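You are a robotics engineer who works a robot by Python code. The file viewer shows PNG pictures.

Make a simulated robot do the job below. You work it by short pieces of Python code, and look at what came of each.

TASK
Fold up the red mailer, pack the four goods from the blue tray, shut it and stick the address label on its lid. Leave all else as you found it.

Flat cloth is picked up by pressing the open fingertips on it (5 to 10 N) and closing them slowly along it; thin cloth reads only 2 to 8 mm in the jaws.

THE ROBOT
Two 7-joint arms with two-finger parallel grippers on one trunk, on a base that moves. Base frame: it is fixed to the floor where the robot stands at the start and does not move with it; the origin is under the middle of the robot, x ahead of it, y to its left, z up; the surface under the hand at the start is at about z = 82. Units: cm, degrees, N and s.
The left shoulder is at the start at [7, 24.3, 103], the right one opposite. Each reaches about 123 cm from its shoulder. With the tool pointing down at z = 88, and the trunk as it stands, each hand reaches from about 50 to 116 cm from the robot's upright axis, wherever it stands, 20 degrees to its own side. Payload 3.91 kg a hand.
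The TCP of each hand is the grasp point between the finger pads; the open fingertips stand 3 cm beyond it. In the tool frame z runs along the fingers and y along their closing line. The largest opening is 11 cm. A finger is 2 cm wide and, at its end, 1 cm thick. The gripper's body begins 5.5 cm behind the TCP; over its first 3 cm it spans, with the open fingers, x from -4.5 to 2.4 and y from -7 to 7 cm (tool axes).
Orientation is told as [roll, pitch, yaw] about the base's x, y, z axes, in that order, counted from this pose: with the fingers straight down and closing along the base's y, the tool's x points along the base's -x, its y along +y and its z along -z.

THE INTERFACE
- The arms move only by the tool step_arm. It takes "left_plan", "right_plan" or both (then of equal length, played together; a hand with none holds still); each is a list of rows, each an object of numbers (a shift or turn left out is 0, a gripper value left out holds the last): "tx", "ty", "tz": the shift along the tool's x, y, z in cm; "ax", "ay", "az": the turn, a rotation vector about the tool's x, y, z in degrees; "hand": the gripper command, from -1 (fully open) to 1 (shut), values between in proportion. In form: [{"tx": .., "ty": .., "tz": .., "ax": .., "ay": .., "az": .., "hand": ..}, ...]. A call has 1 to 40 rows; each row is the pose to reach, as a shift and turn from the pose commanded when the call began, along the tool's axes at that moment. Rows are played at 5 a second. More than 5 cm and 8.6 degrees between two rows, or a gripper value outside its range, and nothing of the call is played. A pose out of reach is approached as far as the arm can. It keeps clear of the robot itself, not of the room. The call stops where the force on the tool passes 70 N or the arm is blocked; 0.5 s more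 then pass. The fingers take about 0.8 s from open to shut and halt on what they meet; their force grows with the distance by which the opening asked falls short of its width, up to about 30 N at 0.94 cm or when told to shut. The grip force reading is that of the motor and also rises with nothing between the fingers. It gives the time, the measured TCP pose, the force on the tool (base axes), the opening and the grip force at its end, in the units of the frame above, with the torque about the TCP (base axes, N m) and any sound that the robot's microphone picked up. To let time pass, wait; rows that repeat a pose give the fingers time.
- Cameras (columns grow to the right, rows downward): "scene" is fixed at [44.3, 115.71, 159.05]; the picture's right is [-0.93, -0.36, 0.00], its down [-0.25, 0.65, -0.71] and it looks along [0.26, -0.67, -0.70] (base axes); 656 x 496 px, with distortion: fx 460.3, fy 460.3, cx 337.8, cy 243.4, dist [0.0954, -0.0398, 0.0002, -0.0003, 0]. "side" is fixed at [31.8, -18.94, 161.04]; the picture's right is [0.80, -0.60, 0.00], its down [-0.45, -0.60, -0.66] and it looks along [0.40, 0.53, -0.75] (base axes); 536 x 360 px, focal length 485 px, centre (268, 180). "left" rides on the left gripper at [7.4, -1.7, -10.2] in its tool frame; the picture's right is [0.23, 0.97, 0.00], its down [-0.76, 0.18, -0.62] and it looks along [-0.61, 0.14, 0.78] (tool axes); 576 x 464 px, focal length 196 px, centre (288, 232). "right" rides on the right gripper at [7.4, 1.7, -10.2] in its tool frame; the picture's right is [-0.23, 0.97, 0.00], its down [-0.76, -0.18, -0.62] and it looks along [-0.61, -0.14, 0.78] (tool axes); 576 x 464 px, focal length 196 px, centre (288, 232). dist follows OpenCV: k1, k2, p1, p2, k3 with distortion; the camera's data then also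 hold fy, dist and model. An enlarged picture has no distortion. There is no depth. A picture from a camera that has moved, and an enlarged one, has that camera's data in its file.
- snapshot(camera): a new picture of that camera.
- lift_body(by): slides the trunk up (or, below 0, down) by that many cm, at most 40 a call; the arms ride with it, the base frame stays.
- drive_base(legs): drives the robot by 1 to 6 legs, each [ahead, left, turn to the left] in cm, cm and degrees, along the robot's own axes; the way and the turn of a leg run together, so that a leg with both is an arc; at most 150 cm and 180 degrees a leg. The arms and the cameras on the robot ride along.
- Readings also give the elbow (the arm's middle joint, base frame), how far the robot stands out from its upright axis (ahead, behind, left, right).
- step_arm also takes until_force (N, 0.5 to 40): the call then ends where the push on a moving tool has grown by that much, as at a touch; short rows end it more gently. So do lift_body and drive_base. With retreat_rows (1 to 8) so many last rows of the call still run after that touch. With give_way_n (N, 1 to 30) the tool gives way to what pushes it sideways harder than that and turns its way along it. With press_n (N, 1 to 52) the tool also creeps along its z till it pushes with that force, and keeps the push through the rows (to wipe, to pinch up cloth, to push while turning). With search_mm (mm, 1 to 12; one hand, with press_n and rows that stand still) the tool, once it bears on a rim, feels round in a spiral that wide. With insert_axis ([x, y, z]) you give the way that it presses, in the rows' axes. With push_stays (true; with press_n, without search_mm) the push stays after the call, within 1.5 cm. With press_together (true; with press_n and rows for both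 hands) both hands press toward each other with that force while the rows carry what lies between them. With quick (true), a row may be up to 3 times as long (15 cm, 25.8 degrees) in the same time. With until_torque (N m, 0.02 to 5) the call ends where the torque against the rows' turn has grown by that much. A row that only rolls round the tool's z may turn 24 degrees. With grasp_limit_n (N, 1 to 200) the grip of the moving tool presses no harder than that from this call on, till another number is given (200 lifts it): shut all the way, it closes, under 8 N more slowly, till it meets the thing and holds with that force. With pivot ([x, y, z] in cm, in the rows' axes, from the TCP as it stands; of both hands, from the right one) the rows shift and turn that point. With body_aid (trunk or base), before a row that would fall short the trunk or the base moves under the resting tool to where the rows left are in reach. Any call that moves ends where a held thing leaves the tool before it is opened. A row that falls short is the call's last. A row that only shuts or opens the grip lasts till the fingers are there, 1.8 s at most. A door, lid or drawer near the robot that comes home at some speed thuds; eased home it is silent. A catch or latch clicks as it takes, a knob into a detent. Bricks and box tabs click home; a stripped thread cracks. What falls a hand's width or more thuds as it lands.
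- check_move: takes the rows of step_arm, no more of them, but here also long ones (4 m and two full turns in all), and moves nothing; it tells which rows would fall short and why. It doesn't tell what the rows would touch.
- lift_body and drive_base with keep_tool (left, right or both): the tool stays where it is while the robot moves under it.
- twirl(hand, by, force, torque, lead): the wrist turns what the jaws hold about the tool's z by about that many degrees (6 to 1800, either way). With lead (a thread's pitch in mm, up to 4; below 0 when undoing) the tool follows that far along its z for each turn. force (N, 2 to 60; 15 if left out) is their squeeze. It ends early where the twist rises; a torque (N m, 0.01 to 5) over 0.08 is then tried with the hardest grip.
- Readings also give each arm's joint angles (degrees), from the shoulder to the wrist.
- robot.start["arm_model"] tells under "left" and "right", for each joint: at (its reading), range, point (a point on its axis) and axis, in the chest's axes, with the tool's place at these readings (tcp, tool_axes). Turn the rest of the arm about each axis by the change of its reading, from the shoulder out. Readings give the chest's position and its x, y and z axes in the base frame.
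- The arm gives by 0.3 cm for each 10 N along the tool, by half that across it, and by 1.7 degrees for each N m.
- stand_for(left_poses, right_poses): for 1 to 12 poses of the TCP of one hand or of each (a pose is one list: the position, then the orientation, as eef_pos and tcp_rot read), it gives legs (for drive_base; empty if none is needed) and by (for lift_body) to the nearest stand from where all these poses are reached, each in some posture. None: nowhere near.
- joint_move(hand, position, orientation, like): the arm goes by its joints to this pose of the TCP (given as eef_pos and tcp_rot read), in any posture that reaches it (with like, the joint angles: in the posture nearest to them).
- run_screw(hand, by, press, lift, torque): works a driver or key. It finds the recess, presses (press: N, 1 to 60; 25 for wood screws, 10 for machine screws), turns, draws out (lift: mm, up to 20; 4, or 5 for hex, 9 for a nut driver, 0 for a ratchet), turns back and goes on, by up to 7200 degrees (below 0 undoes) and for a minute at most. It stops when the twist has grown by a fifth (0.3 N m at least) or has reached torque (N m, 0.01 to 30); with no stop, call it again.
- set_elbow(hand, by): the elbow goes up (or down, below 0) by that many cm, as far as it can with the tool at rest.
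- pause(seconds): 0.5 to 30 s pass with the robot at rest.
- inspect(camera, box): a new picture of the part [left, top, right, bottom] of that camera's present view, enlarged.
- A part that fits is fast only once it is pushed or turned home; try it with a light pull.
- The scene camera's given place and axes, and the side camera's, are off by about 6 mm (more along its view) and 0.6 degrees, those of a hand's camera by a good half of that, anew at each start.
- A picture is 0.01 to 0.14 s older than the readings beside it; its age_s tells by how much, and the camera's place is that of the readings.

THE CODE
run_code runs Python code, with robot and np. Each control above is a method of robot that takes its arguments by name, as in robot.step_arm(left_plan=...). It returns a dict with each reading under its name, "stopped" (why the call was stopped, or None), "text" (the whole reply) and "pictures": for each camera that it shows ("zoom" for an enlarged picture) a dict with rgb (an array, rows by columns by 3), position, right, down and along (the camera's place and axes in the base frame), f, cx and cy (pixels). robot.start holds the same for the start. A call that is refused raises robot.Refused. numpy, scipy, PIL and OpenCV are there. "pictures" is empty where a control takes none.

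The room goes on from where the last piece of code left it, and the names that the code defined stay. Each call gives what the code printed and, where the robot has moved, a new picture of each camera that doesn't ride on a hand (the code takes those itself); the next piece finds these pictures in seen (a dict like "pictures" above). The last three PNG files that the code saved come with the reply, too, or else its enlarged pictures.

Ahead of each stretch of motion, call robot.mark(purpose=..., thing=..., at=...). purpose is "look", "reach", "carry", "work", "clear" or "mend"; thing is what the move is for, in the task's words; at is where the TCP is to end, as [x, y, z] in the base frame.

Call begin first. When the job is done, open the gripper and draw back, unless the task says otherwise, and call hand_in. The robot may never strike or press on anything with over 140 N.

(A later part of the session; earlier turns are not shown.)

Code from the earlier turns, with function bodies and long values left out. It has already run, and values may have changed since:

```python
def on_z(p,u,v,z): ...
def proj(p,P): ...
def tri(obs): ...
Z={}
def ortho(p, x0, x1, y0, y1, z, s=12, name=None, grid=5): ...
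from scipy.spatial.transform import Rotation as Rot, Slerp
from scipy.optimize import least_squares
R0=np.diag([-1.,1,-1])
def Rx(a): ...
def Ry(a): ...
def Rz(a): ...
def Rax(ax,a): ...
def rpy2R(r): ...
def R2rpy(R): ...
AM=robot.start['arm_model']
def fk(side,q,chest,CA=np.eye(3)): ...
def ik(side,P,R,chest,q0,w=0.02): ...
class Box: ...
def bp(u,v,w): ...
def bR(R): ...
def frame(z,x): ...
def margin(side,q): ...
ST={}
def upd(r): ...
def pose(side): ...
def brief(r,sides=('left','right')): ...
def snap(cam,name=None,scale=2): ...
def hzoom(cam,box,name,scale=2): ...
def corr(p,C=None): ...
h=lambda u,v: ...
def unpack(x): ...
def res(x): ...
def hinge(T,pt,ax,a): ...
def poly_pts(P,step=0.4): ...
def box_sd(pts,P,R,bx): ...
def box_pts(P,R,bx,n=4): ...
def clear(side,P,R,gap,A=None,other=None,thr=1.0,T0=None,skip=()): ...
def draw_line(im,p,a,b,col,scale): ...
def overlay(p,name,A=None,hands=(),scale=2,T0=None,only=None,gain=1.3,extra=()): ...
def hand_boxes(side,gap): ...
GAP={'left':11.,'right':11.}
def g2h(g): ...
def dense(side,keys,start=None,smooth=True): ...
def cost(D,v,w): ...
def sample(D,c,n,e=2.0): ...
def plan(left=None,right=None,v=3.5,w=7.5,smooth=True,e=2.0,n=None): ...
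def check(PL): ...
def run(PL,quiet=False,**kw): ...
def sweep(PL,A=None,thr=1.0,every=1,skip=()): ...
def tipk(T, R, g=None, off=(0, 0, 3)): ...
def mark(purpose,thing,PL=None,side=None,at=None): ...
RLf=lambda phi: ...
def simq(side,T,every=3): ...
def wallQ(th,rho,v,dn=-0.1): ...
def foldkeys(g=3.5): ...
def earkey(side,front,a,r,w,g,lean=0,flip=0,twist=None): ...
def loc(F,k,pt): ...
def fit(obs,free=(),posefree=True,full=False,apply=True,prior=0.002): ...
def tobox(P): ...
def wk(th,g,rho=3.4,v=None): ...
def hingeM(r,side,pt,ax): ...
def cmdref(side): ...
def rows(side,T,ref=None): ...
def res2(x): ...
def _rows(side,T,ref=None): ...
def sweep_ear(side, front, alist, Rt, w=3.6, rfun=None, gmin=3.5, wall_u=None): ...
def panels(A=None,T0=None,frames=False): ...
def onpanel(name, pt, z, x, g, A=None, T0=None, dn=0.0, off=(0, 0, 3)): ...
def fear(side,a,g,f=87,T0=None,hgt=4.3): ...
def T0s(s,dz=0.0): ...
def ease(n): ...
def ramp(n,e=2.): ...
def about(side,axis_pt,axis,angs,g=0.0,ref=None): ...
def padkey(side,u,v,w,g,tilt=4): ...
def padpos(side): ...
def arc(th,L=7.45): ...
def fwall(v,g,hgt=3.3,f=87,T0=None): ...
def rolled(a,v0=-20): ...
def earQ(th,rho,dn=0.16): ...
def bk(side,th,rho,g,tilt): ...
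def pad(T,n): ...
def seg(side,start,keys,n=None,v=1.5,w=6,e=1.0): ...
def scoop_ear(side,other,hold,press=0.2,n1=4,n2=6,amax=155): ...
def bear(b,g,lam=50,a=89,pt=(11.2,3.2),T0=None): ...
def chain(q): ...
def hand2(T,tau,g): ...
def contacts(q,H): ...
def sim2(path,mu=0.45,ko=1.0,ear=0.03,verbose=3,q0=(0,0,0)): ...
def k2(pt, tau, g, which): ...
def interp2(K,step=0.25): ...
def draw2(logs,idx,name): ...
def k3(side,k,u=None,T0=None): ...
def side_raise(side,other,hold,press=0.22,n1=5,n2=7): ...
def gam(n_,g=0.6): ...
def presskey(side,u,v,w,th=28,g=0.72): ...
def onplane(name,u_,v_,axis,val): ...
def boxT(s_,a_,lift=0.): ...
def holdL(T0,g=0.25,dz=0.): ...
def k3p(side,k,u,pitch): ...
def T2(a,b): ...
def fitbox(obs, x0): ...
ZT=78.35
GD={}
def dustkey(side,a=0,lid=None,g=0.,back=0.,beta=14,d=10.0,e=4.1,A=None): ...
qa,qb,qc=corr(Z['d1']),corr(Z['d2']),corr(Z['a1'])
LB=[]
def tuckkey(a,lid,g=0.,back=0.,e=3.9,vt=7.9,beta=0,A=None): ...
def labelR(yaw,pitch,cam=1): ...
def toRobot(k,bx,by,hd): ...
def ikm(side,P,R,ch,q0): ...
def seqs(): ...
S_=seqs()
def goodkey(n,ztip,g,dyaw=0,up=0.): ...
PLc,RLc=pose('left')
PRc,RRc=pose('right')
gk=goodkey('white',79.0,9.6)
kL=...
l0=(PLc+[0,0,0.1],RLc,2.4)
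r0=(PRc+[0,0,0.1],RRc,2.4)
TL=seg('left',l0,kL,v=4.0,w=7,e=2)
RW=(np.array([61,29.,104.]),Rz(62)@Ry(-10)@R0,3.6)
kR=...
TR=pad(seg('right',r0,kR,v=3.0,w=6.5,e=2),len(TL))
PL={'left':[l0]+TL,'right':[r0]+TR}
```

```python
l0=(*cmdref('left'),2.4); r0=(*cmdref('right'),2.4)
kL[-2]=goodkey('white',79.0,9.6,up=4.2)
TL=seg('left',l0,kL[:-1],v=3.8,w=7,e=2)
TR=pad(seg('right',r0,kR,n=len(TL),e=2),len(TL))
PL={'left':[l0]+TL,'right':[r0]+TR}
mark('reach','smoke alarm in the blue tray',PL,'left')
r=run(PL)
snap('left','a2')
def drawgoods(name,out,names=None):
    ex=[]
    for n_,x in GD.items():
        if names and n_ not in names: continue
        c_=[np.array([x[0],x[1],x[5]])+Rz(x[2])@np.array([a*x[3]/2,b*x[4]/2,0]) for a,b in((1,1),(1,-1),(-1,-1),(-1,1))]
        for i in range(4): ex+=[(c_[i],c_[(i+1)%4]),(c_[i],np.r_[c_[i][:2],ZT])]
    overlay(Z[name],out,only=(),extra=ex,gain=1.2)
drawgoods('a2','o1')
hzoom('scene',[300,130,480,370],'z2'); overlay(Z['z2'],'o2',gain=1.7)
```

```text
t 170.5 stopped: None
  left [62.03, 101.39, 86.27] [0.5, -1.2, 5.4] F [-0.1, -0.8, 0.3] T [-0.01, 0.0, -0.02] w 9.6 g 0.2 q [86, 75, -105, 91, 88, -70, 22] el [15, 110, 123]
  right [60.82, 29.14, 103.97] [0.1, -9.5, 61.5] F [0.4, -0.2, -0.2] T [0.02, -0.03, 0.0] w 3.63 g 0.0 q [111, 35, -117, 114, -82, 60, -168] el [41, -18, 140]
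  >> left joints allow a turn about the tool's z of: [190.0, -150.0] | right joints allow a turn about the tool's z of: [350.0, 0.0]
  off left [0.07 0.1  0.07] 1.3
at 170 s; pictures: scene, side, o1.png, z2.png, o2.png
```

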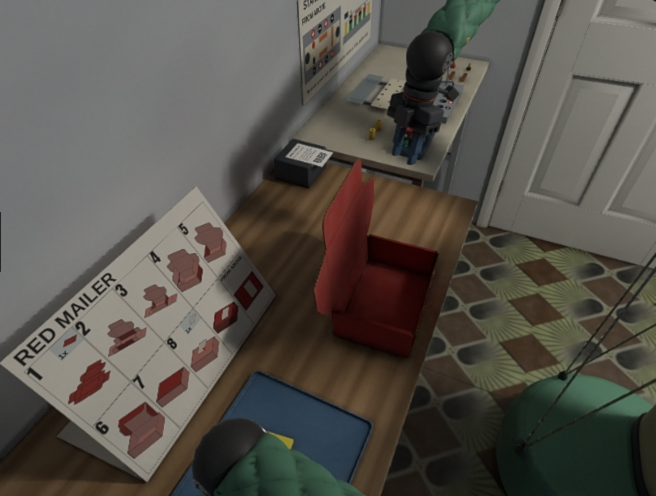

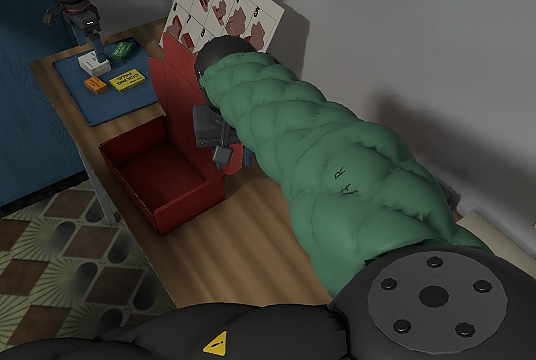

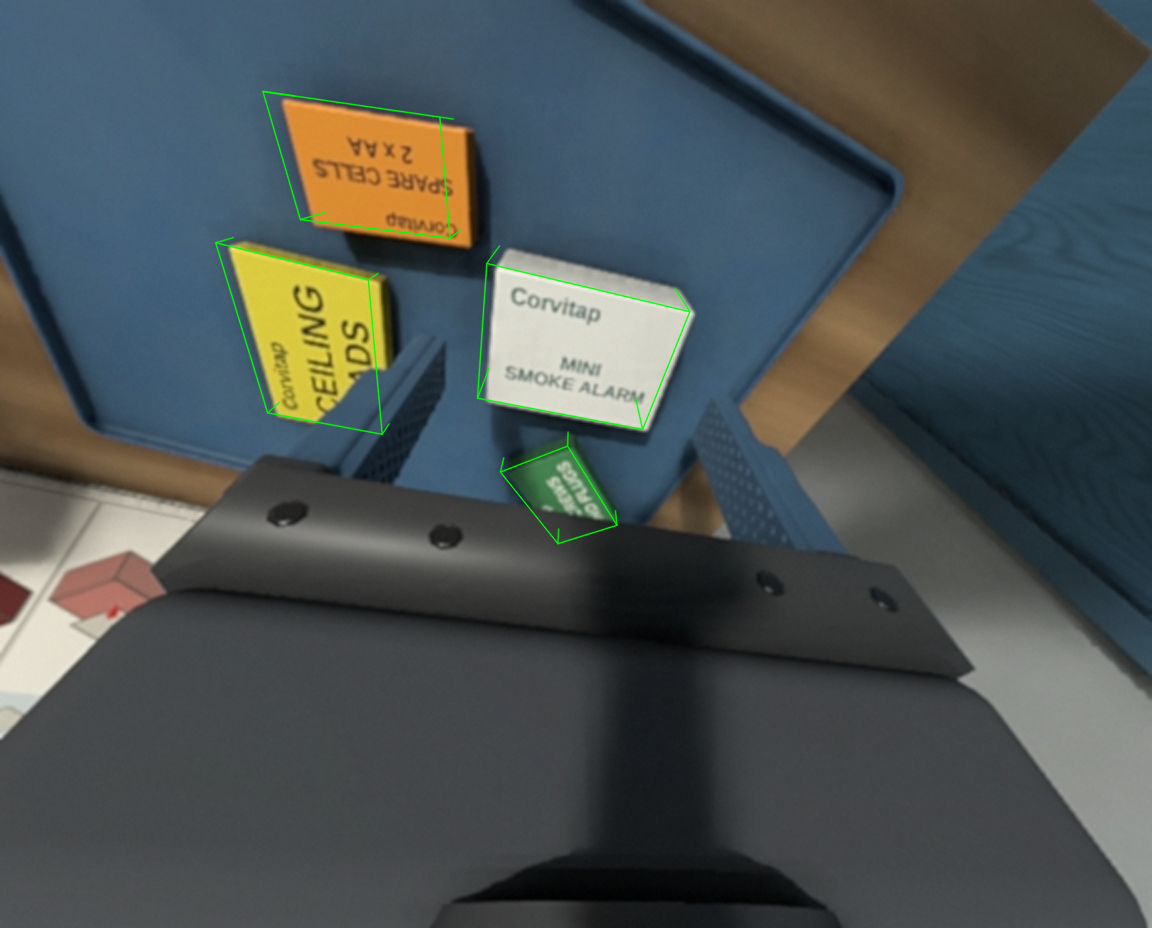

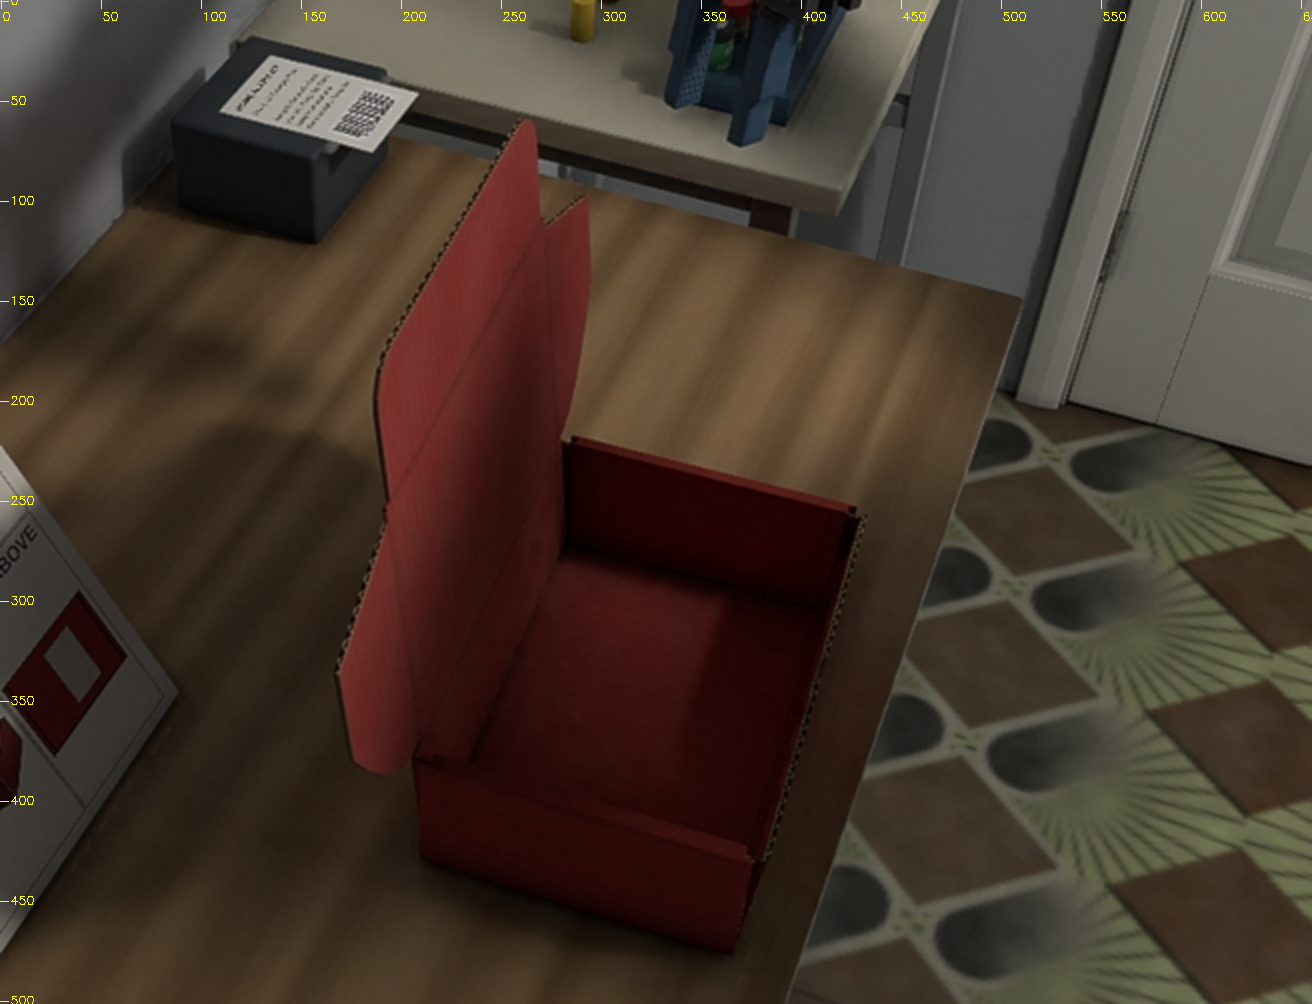

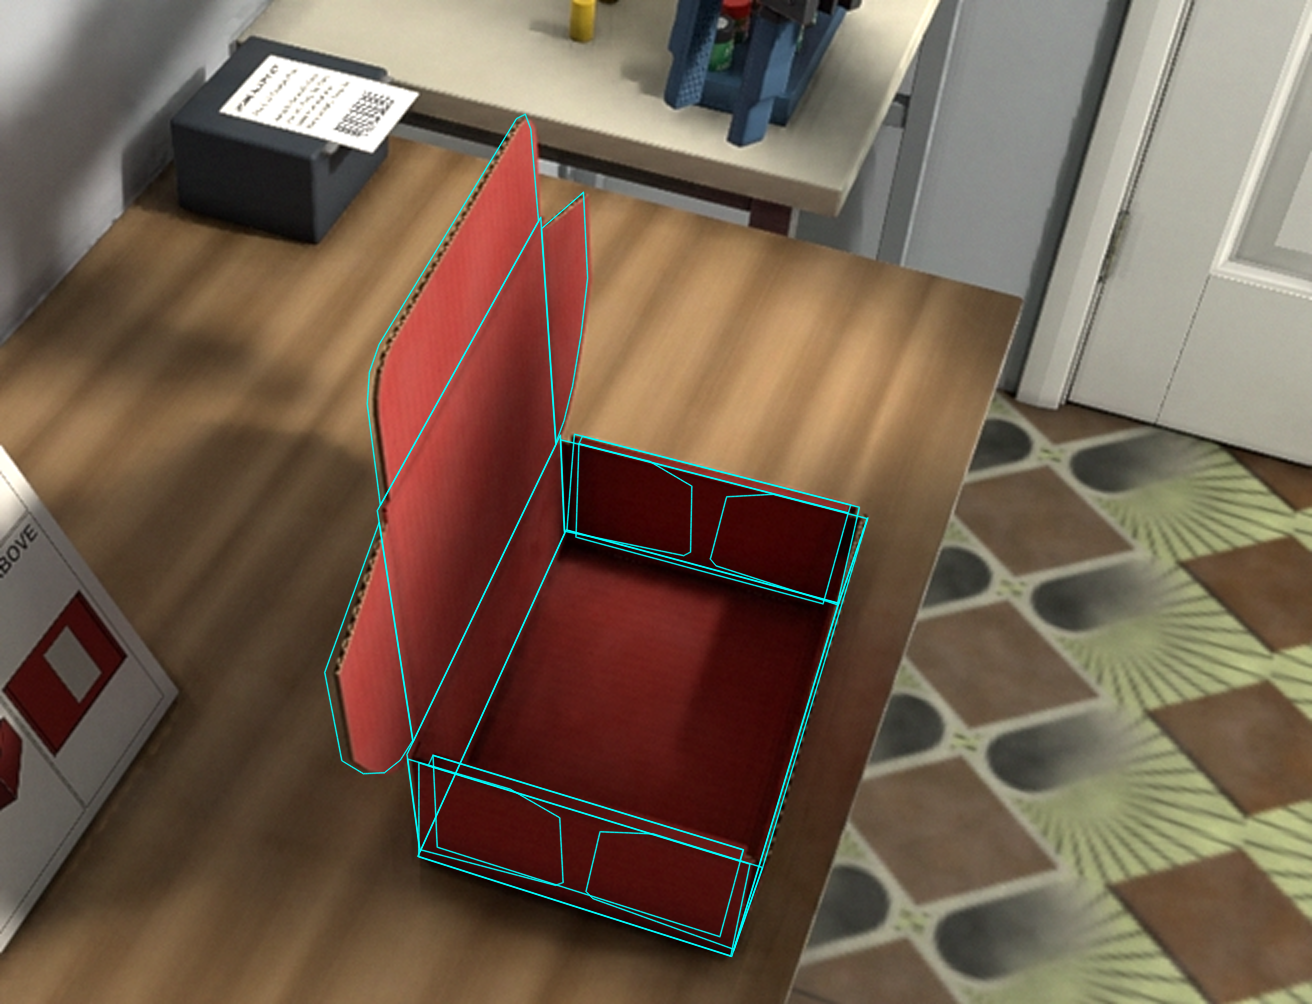

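```python
hzoom('left',[105,35,365,275],'g3'); gam('g3',0.9)
hzoom('side',[65,25,160,105],'g4'); gam('g4',0.8)
```

```text
at 170 s; pictures: g3.png, g4.png
```

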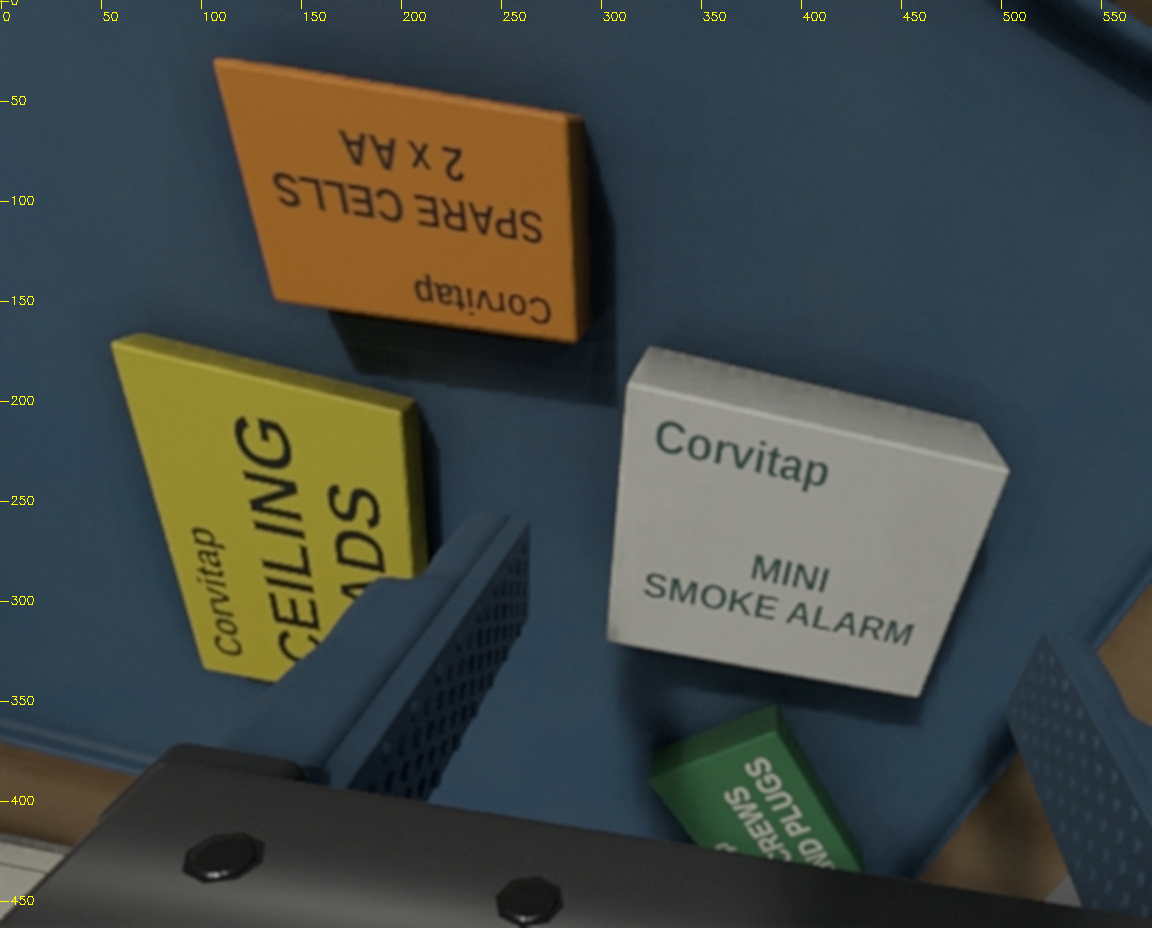

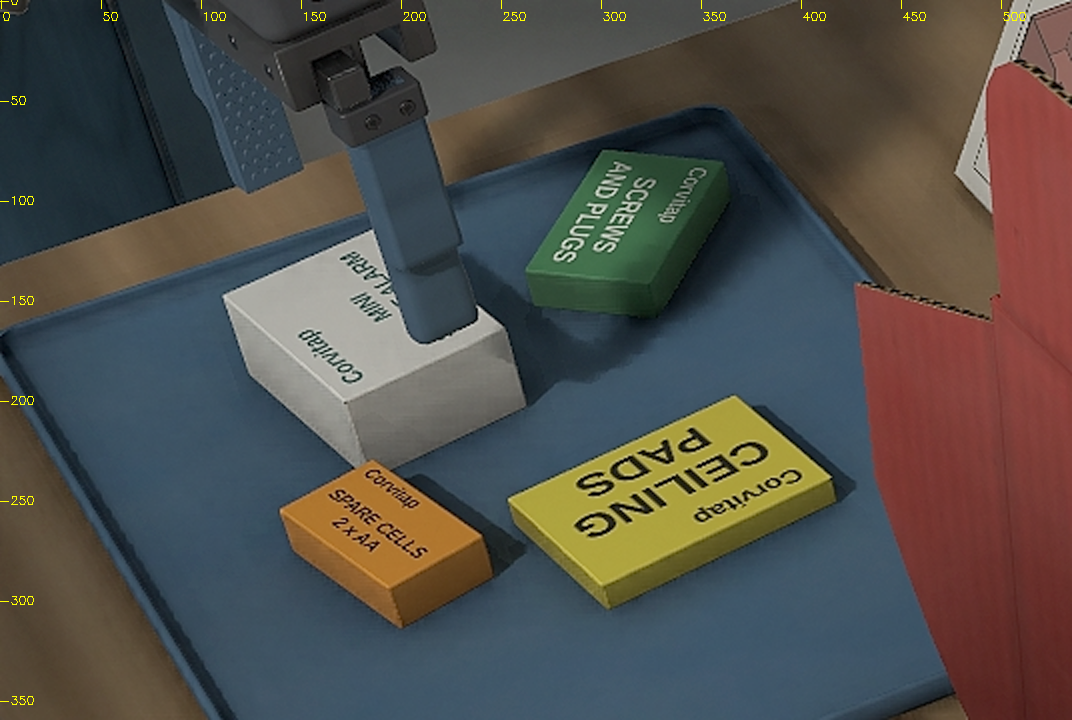

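```python
q3,q4=corr(Z['g3']),corr(Z['g4']); Pl_,Rl_=pose('left')
for off,uv in [((1,4.8,3),(243,194)),((-1,4.8,3),(304,168)),((1,-5.8,3),(413,346)),((-1,-5.8,3),(480,320))]:
    print(proj(q4,Pl_+Rl_@np.array(off))[0]*2,uv)
OB={'orange':[(q3,213,59,(-1,-1,1)),(q3,568,116,(-1,1,1)),(q3,577,343,(1,1,1)),(q3,274,298,(1,-1,1)),(q3,584,117,(-1,1,0)),(q4,392,588,(-1,-1,1)),(q4,484,537,(1,-1,1)),(q4,371,459,(1,1,1)),(q4,280,511,(-1,1,1)),(q4,402,628,(-1,-1,0)),(q4,494,575,(1,-1,0)),(q4,292,550,(-1,1,0))],
'yellow':[(q3,111,342,(-1,-1,1)),(q3,402,410,(-1,1,1)),(q3,204,669,(1,-1,1)),(q3,143,333,(-1,-1,0)),(q3,416,398,(-1,1,0)),(q4,604,586,(-1,-1,1)),(q4,832,478,(1,-1,1)),(q4,737,395,(1,1,1)),(q4,508,499,(-1,1,1)),(q4,609,609,(-1,-1,0)),(q4,835,501,(1,-1,0))],
'white':[(q3,627,383,(-1,-1,1)),(q3,1010,470,(-1,1,1)),(q3,919,697,(1,1,1)),(q3,607,640,(1,-1,1)),(q3,650,346,(-1,-1,0)),(q3,978,422,(-1,1,0)),(q4,346,402,(-1,-1,1)),(q4,507,328,(1,-1,1)),(q4,222,297,(-1,1,1)),(q4,526,406,(1,-1,0)),(q4,248,372,(-1,1,0))],
'green':[(q3,649,776,(-1,-1,1)),(q3,775,725,(-1,1,1)),(q3,777,704,(-1,1,0)),(q3,657,750,(-1,-1,0)),(q4,649,283,(-1,-1,1)),(q4,724,161,(1,-1,1)),(q4,602,150,(1,1,1)),(q4,526,270,(-1,1,1)),(q4,654,318,(-1,-1,0)),(q4,533,305,(-1,1,0))]}
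nms=list(OB)
def fj(x):
    o=[]
    for i,n_ in enumerate(nms):
        y=x[1+6*i:7+6*i]
        for q,a,b,sg in OB[n_]:
            P=np.array([y[0],y[1],0])+Rz(y[2])@np.array([sg[0]*y[3]/2,sg[1]*y[4]/2,0]); P[2]=y[5] if sg[2] else x[0]
            o+=list((proj(q,P)[0]-h(a,b))*np.linalg.norm(P-q['position'])/q['f']*10)
    return np.array(o)
s_=least_squares(fj,np.r_[78.3,np.concatenate([GD[n_] for n_ in nms])]); print('floor',s_.x[0],'rms',s_.fun.std())
for i,n_ in enumerate(nms): print(n_,s_.x[1+6*i:7+6*i].round(2),GD[n_].round(2))
GN={n_:s_.x[1+6*i:7+6*i] for i,n_ in enumerate(nms)}
```

```text
[240.6216145  198.04945432] (243, 194)
[298.61545128 172.13138186] (304, 168)
[415.25314897 350.88334297] (413, 346)
[474.3404376  322.95810976] (480, 320)
floor 78.19267841146271 rms 0.42028797559727804
orange [58.55 93.31 11.12  3.33  5.62 79.69] [58.43 92.81 11.9   3.31  5.21 80.11]
yellow [66.49 90.46  4.52  7.92  5.55 79.11] [66.37 90.1   4.43  7.86  5.55 79.35]
white [ 62.05 101.63   6.17   5.55   7.5   81.06] [ 61.96 101.29   5.65   5.5    7.57  81.28]
green [ 71.62 103.98  43.59   6.99   4.12  79.41] [ 71.5  103.56  43.99   6.98   4.22  79.66]
at 170 s; pictures: none, as the robot has not moved
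```

```python
GD=GN; ZT=78.2
GP={'white':dict(z=78.8,dy=0,w=7.5,uv=(2.8,-4.6)),'green':dict(z=78.45,dy=-90,w=6.99,uv=(-3.1,-4.8)),'yellow':dict(z=78.36,dy=0,w=5.55,uv=(2.1,5.2)),'orange':dict(z=78.5,dy=0,w=5.62,uv=(-4.3,5.2))}
def gkey(n,g=None,up=0.): p=GP[n]; return goodkey(n,p['z'],p['w']+2.0 if g is None else g,p['dy'],up)
def pkey(n,g,up=0.):
    p=GP[n]; P=bp(*p['uv'],0); P[2]=p['z']+3.1+up; return (P,bR(R0),g)
def grip(side,g,**kw):
    r=run({side:[(*cmdref(side),g)]},**kw); return r
k_=gkey('white',9.6)
PL={'left':seg('left',(*pose('left'),9.6),[k_],v=2.2,e=1)}
PL['left']+=[(k_[0],k_[1],6.85)]
mark('reach','smoke alarm in the blue tray',PL)
r=run(PL)
```

```text
t 172.4 stopped: None
  left [62.2, 101.43, 82.03] [0.0, 0.2, 6.2] F [-0.3, 0.1, 0.4] T [0.02, 0.01, 0.04] w 7.37 g 16.8 q [82, 74, -106, 88, 88, -67, 21] el [16, 110, 121]
  right [60.79, 29.14, 103.89] [0.1, -9.5, 61.5] F [-0.3, -0.5, -0.4] T [0.01, -0.02, 0.01] w 3.63 g 0.0 q [111, 35, -117, 114, -82, 60, -168] el [41, -18, 140]
  >> left joints allow a turn about the tool's z of: [190.0, -150.0]
  off left [ 0.15 -0.2   0.23] 0.2
at 172 s; pictures: scene, side
```

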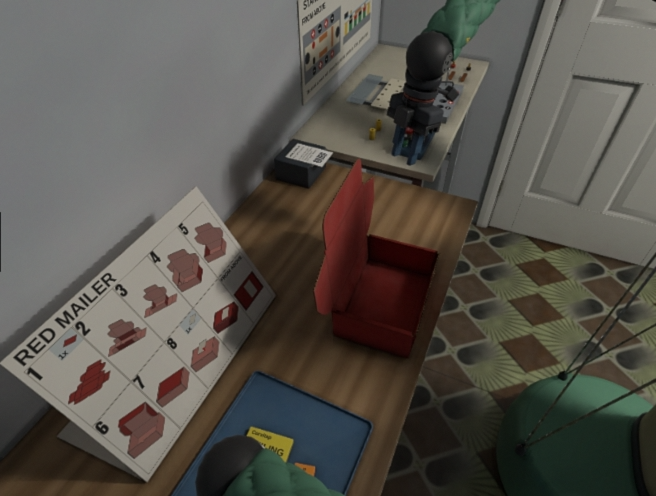

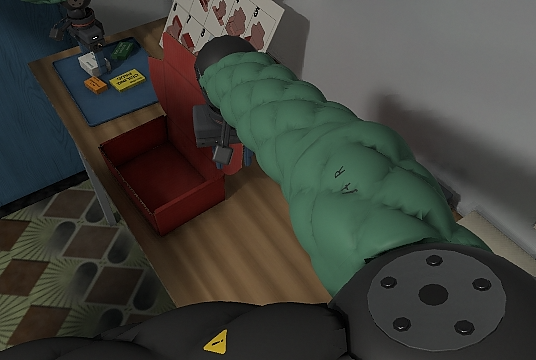

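```python
CMD={}
_cmdref0=cmdref
def cmdref(side): return CMD[side] if side in CMD else _cmdref0(side)
def run(PL,quiet=False,**kw):
    n=len(next(iter(PL.values()))); k=int(np.ceil(n/40)); m=int(np.ceil(n/k))
    for i in range(0,n,m):
        r=upd(robot.step_arm(**{s+'_plan':rows(s,PL[s][i:i+m]) for s in PL},**kw))
        for s in PL:
            e=PL[s][min(i+m,n)-1]; GAP[s]=e[2]
            if r['stopped'] or 'press_n' in kw or 'give_way_n' in kw: CMD.pop(s,None)
            else: CMD[s]=(np.array(e[0]),np.array(e[1]))
        if i+m<n and 'heard' in r['text']: print([l for l in r['text'].split('\n') if 'heard' in l])
        if r['stopped']: break
    if not quiet or r['stopped']: brief(r)
    for s in PL:
        err=np.linalg.norm(pose(s)[0]-PL[s][-1][0]); ea=np.degrees(Rot.from_matrix(pose(s)[1].T@PL[s][-1][1]).magnitude())
        if err>0.15 or ea>0.8: print('  off',s,(pose(s)[0]-PL[s][-1][0]).round(2),round(ea,1))
    return r
def carry(n):
    P,R=cmdref('left'); g=GAP['left']; p=GP[n]; p['z']=pose('left')[0][2]-3
    k1=pkey(n,g); top=pkey(n,g,up=7.0); 
    mid=np.array([min(58.3,k1[0][0]+2),71.,92.3])
    Rm=Slerp([0,1],Rot.from_matrix([R,k1[1]]))
    ks=[(P+[-0.2,-0.3,3.2],R,g),(np.array([0.55*P[0]+0.45*mid[0],0.55*P[1]+0.45*mid[1],90.3]),Rm(0.45).as_matrix(),g),(mid,Rm(0.9).as_matrix(),g)]
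    if k1[0][1]<52: ks+=[(np.array([min(58.6,k1[0][0]),54.,91.5]),k1[1],g)]
    else: ks+=[(np.array([min(58.6,k1[0][0]),k1[0][1]+2.2,91.5]),k1[1],g)]
    ks+=[pkey(n,g,up=5.0),pkey(n,g,up=1.2)]
    T=seg('left',(P,R,g),ks,v=4.0,w=7,e=1.8)
    T+=[pkey(n,g,up=0.4),k1,(k1[0],k1[1],p['w']+1.2)]
    return {'left':T}
PL=carry('white'); sweep(PL,thr=0.9); check(PL)
for k_ in PL['left']: print(k_[0].round(1),end=' ')
```

```text
21 rows: every row is in reach
[ 62.1 101.4  83.5] [ 61.9 100.6  86.1] [61.4 97.2 88.1] [61.  93.4 89.2] [60.6 89.5 90. ] [60.1 85.6 90.7] [59.5 81.7 91.4] [58.9 77.8 91.9] [58.4 73.8 92.2] [58.3 69.9 92.3] [58.3 65.9 92.2] [58.4 61.9 92.1] [58.5 57.9 91.8] [58.6 53.9 91.5] [58.9 50.2 90.2] [59.3 47.3 87.6] [59.3 47.2 84.8] [59.3 47.2 83.3] [59.3 47.2 82.5] [59.3 47.2 82.1] [59.3 47.2 82.1]
at 172 s; pictures: scene, side
```

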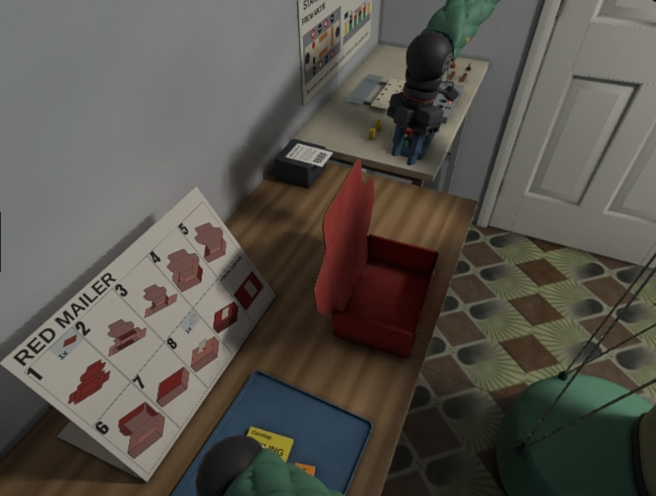

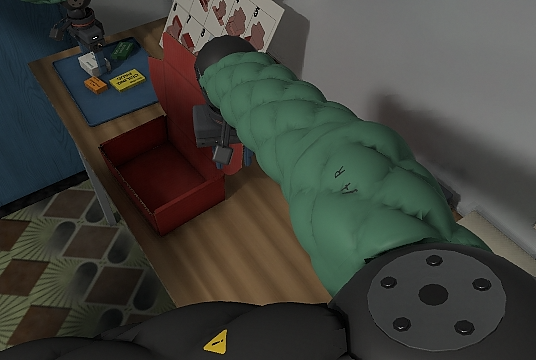

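```python
PL['left']=PL['left'][:-1]
mark('carry','smoke alarm into the red mailer',PL)
r=run(PL)
snap('left','a2'); gam('a2',0.7)
```

```text
t 176.7 stopped: None
  left [59.16, 47.13, 81.92] [0.0, 0.1, 0.4] F [0.0, 0.0, -0.6] T [0.05, 0.0, 0.04] w 7.37 g 16.6 q [82, 41, -106, 110, 76, -73, 73] el [40, 91, 118]
  right [60.79, 29.08, 104.0] [0.1, -9.6, 61.5] F [-0.1, 0.2, 0.1] T [-0.01, 0.01, 0.0] w 3.63 g 0.1 q [111, 35, -117, 114, -82, 60, -167] el [41, -18, 140]
  >> left joints allow a turn about the tool's z of: [240.0, -100.0]
  off left [-0.14 -0.07 -0.21] 0.1
at 177 s; pictures: scene, side, a2.png
```

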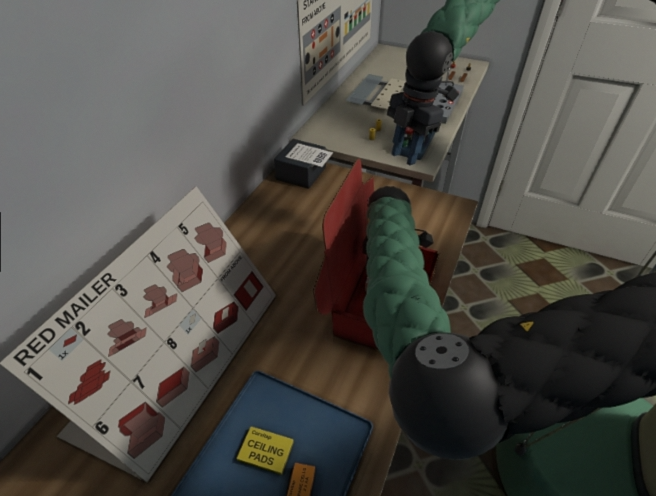

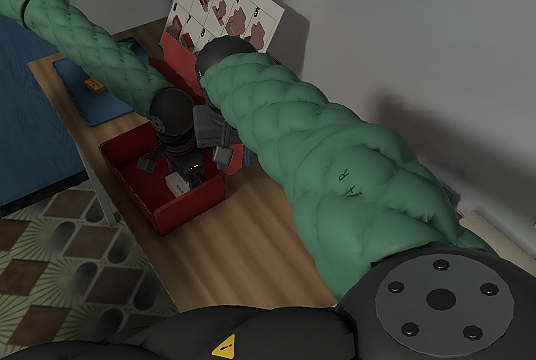

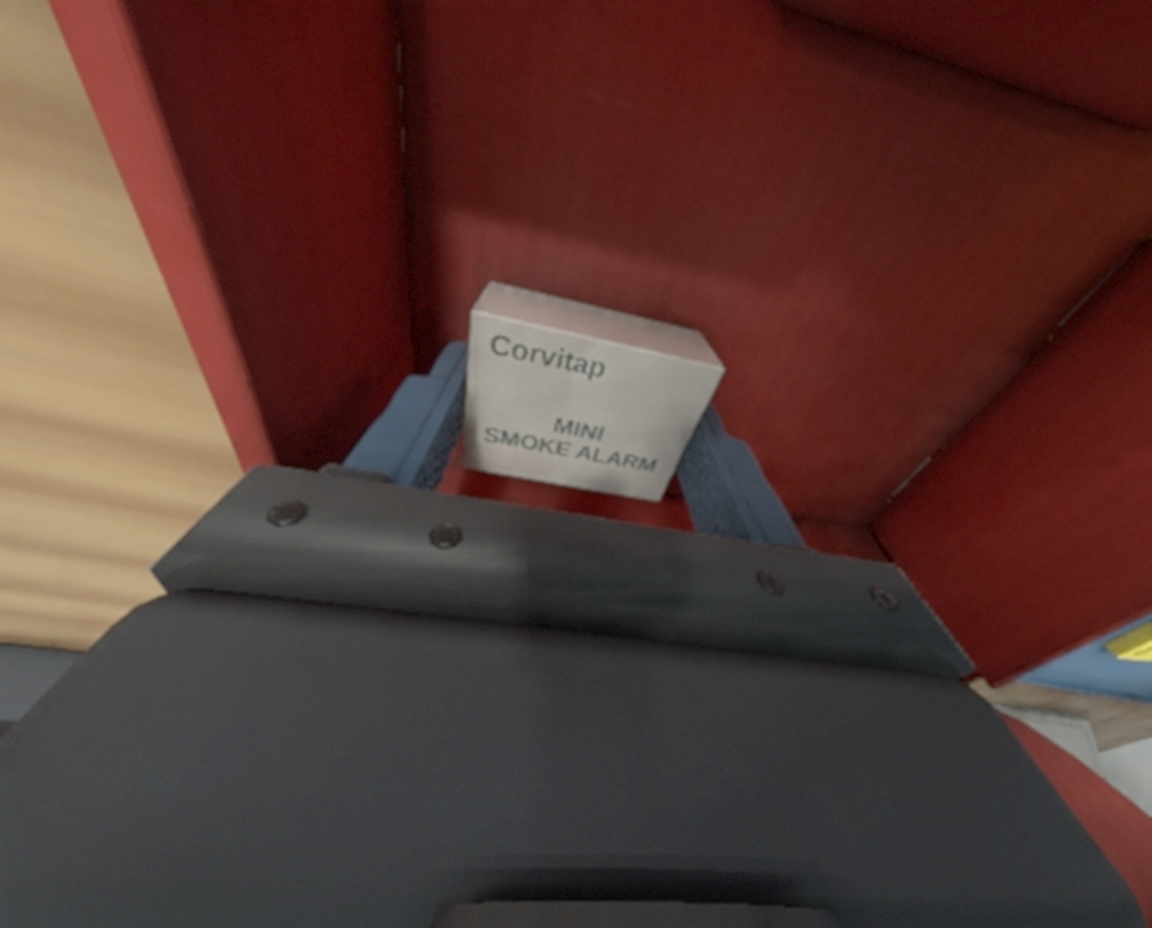

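```python
GP['green'].update(dy=0,w=4.12,uv=(-3.7,5.0),py=90); GP['yellow']['uv']=(2.8,5.2); GP['orange']['uv']=(-3.0,-4.8)
def pkey(n,g,up=0.):
    p=GP[n]; P=bp(*p['uv'],0); P[2]=p['z']+3.15+up; return (P,bR(Rz(p.get('py',0))@R0),g)
def fetch(n,prev):
    P,R=cmdref('left'); g0=GP[prev]['w']+1.2; gk=gkey(n); g1=gk[2]
    Rm=Slerp([0,1],Rot.from_matrix([R,gk[1]])); mid=np.array([min(58.0,P[0]+2),70.,91.5])
    ks=[(P+[0,0,4.0],R,g0)]
    if P[1]<52: ks+=[(np.array([min(58.5,P[0]),54.,90.7]),Rm(0.05).as_matrix(),g0)]
    else: ks+=[(np.array([min(58.5,P[0]),P[1]+1.5,90.7]),Rm(0.03).as_matrix(),g0)]
    ks+=[(mid,Rm(0.3).as_matrix(),(g0+g1)/2),(np.array([0.3*mid[0]+0.7*gk[0][0],0.3*mid[1]+0.7*gk[0][1],88.3]),Rm(0.85).as_matrix(),g1),gkey(n,up=3.0),gkey(n,up=1.0)]
    T=seg('left',(P,R,g0),ks,v=4.0,w=7.5,e=1.8)
    return {'left':[(P,R,g0)]+T+[gkey(n,up=0.3),gk,(gk[0],gk[1],GP[n]['w']-0.65)]}
PL=fetch('orange','white'); sweep(PL,thr=0.9); check(PL)
mark('clear','smoke alarm',at=PL['left'][0][0]); r=run({'left':PL['left'][:1]},quiet=True)
PL['left']=PL['left'][1:]
mark('reach','spare cells in the blue tray',PL); r=run(PL)
snap('left','a2'); gam('a2',0.8)
```

```text
17 left ['tip+1/table:0.9', 'tip-1/table:0.9']
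18 left ['tip+1/table:0.6', 'tip-1/table:0.6']
19 left ['tip+1/table:0.6', 'tip-1/table:0.6']
20 rows: every row is in reach
  off left [-0.13 -0.04 -0.17] 0.1
t 182.3 stopped: None
  left [58.48, 93.34, 81.49] [0.2, 0.0, 11.1] F [-0.5, 0.5, 1.0] T [0.0, -0.04, 0.03] w 5.54 g 17.2 q [82, 74, -106, 99, 83, -66, 38] el [15, 110, 121]
  right [60.93, 29.09, 104.01] [0.1, -9.5, 61.5] F [-0.9, -0.7, 0.7] T [-0.02, -0.01, 0.03] w 3.63 g 0.0 q [111, 35, -117, 114, -82, 60, -168] el [41, -18, 140]
  >> left joints allow a turn about the tool's z of: [210.0, -130.0]
at 182 s; pictures: scene, side, a2.png
```

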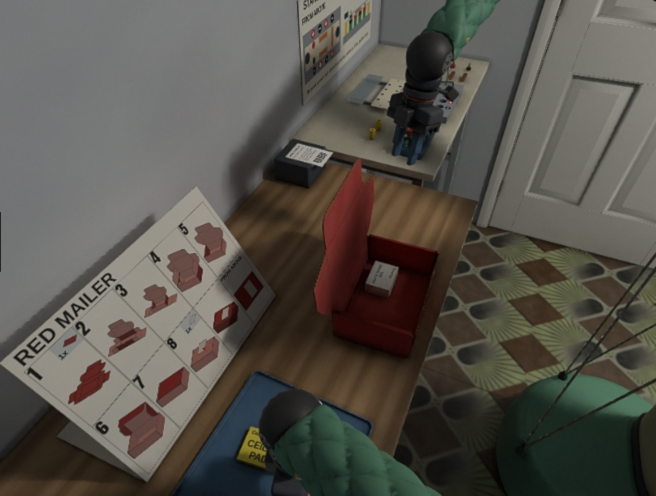

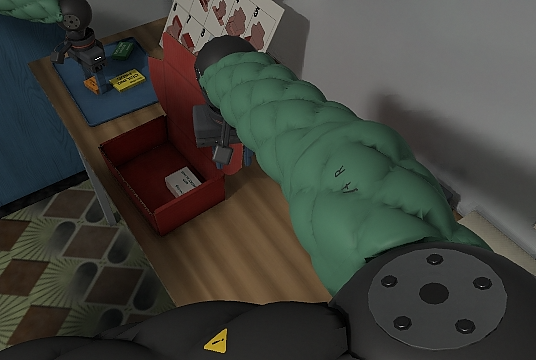

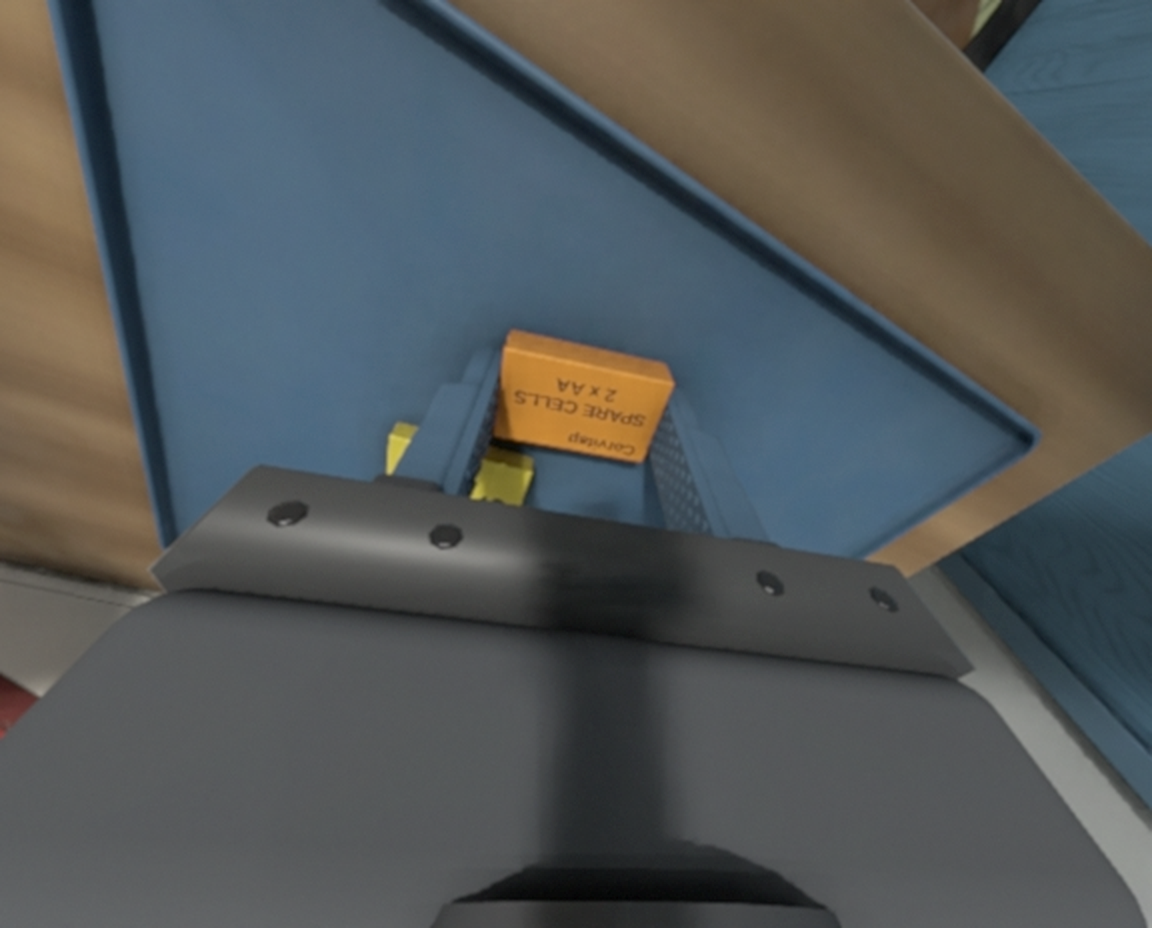

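```python
def pkey(n,g,up=0.):
    p=GP[n]; P=bp(*p['uv'],0); P[2]=p['z']+3.07+up; return (P,bR(Rz(p.get('py',0))@R0),g)
PL=carry('orange'); PL['left']=PL['left'][:-1]; sweep(PL,thr=0.5)
mark('carry','spare cells into the red mailer',PL); r=run(PL)
if not r['stopped'] and abs(ST['left_gripper_width']-5.54)<0.2:
    snap('left','a2'); gam('a2',0.7)
    PL=fetch('green','orange'); sweep(PL,thr=0.45); check(PL)
    mark('clear','spare cells',at=PL['left'][0][0]); r=run({'left':PL['left'][:1]},quiet=True)
    PL['left']=PL['left'][1:]
    mark('reach','screws and plugs in the blue tray',PL); r=run(PL)
    snap('left','a4'); gam('a4',0.8)
```

```text
18 left ['tip+1/base:0.4', 'tip-1/base:0.4']
t 186.5 stopped: None
  left [53.47, 46.93, 81.61] [-0.1, 0.2, 0.7] F [-0.6, 0.7, -0.3] T [0.01, 0.01, 0.03] w 5.52 g 16.5 q [80, 43, -106, 116, 72, -73, 78] el [39, 92, 117]
  right [60.89, 29.08, 104.0] [0.1, -9.5, 61.5] F [-1.0, 0.8, -0.8] T [-0.02, -0.01, -0.02] w 3.63 g 0.1 q [111, 35, -117, 114, -82, 60, -167] el [41, -17, 140]
  >> left joints allow a turn about the tool's z of: [250.0, -100.0]
0 left ['tip+1/base:0.4', 'tip-1/base:0.4']
24 rows: every row is in reach
t 193.1 stopped: None
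  left [71.52, 103.96, 81.46] [0.0, 0.1, 43.5] F [0.1, -1.2, 0.6] T [0.01, -0.04, -0.01] w 4.12 g 18.1 q [81, 64, -103, 71, 93, -68, 50] el [24, 106, 120]
  right [60.89, 29.13, 104.01] [0.1, -9.5, 61.5] F [-0.4, -0.9, -0.1] T [-0.03, -0.01, -0.03] w 3.63 g 0.1 q [111, 35, -117, 114, -82, 60, -167] el [41, -18, 140]
  >> left joints allow a turn about the tool's z of: [220.0, -120.0]
at 193 s; pictures: scene, side, a2.png, a4.png
```

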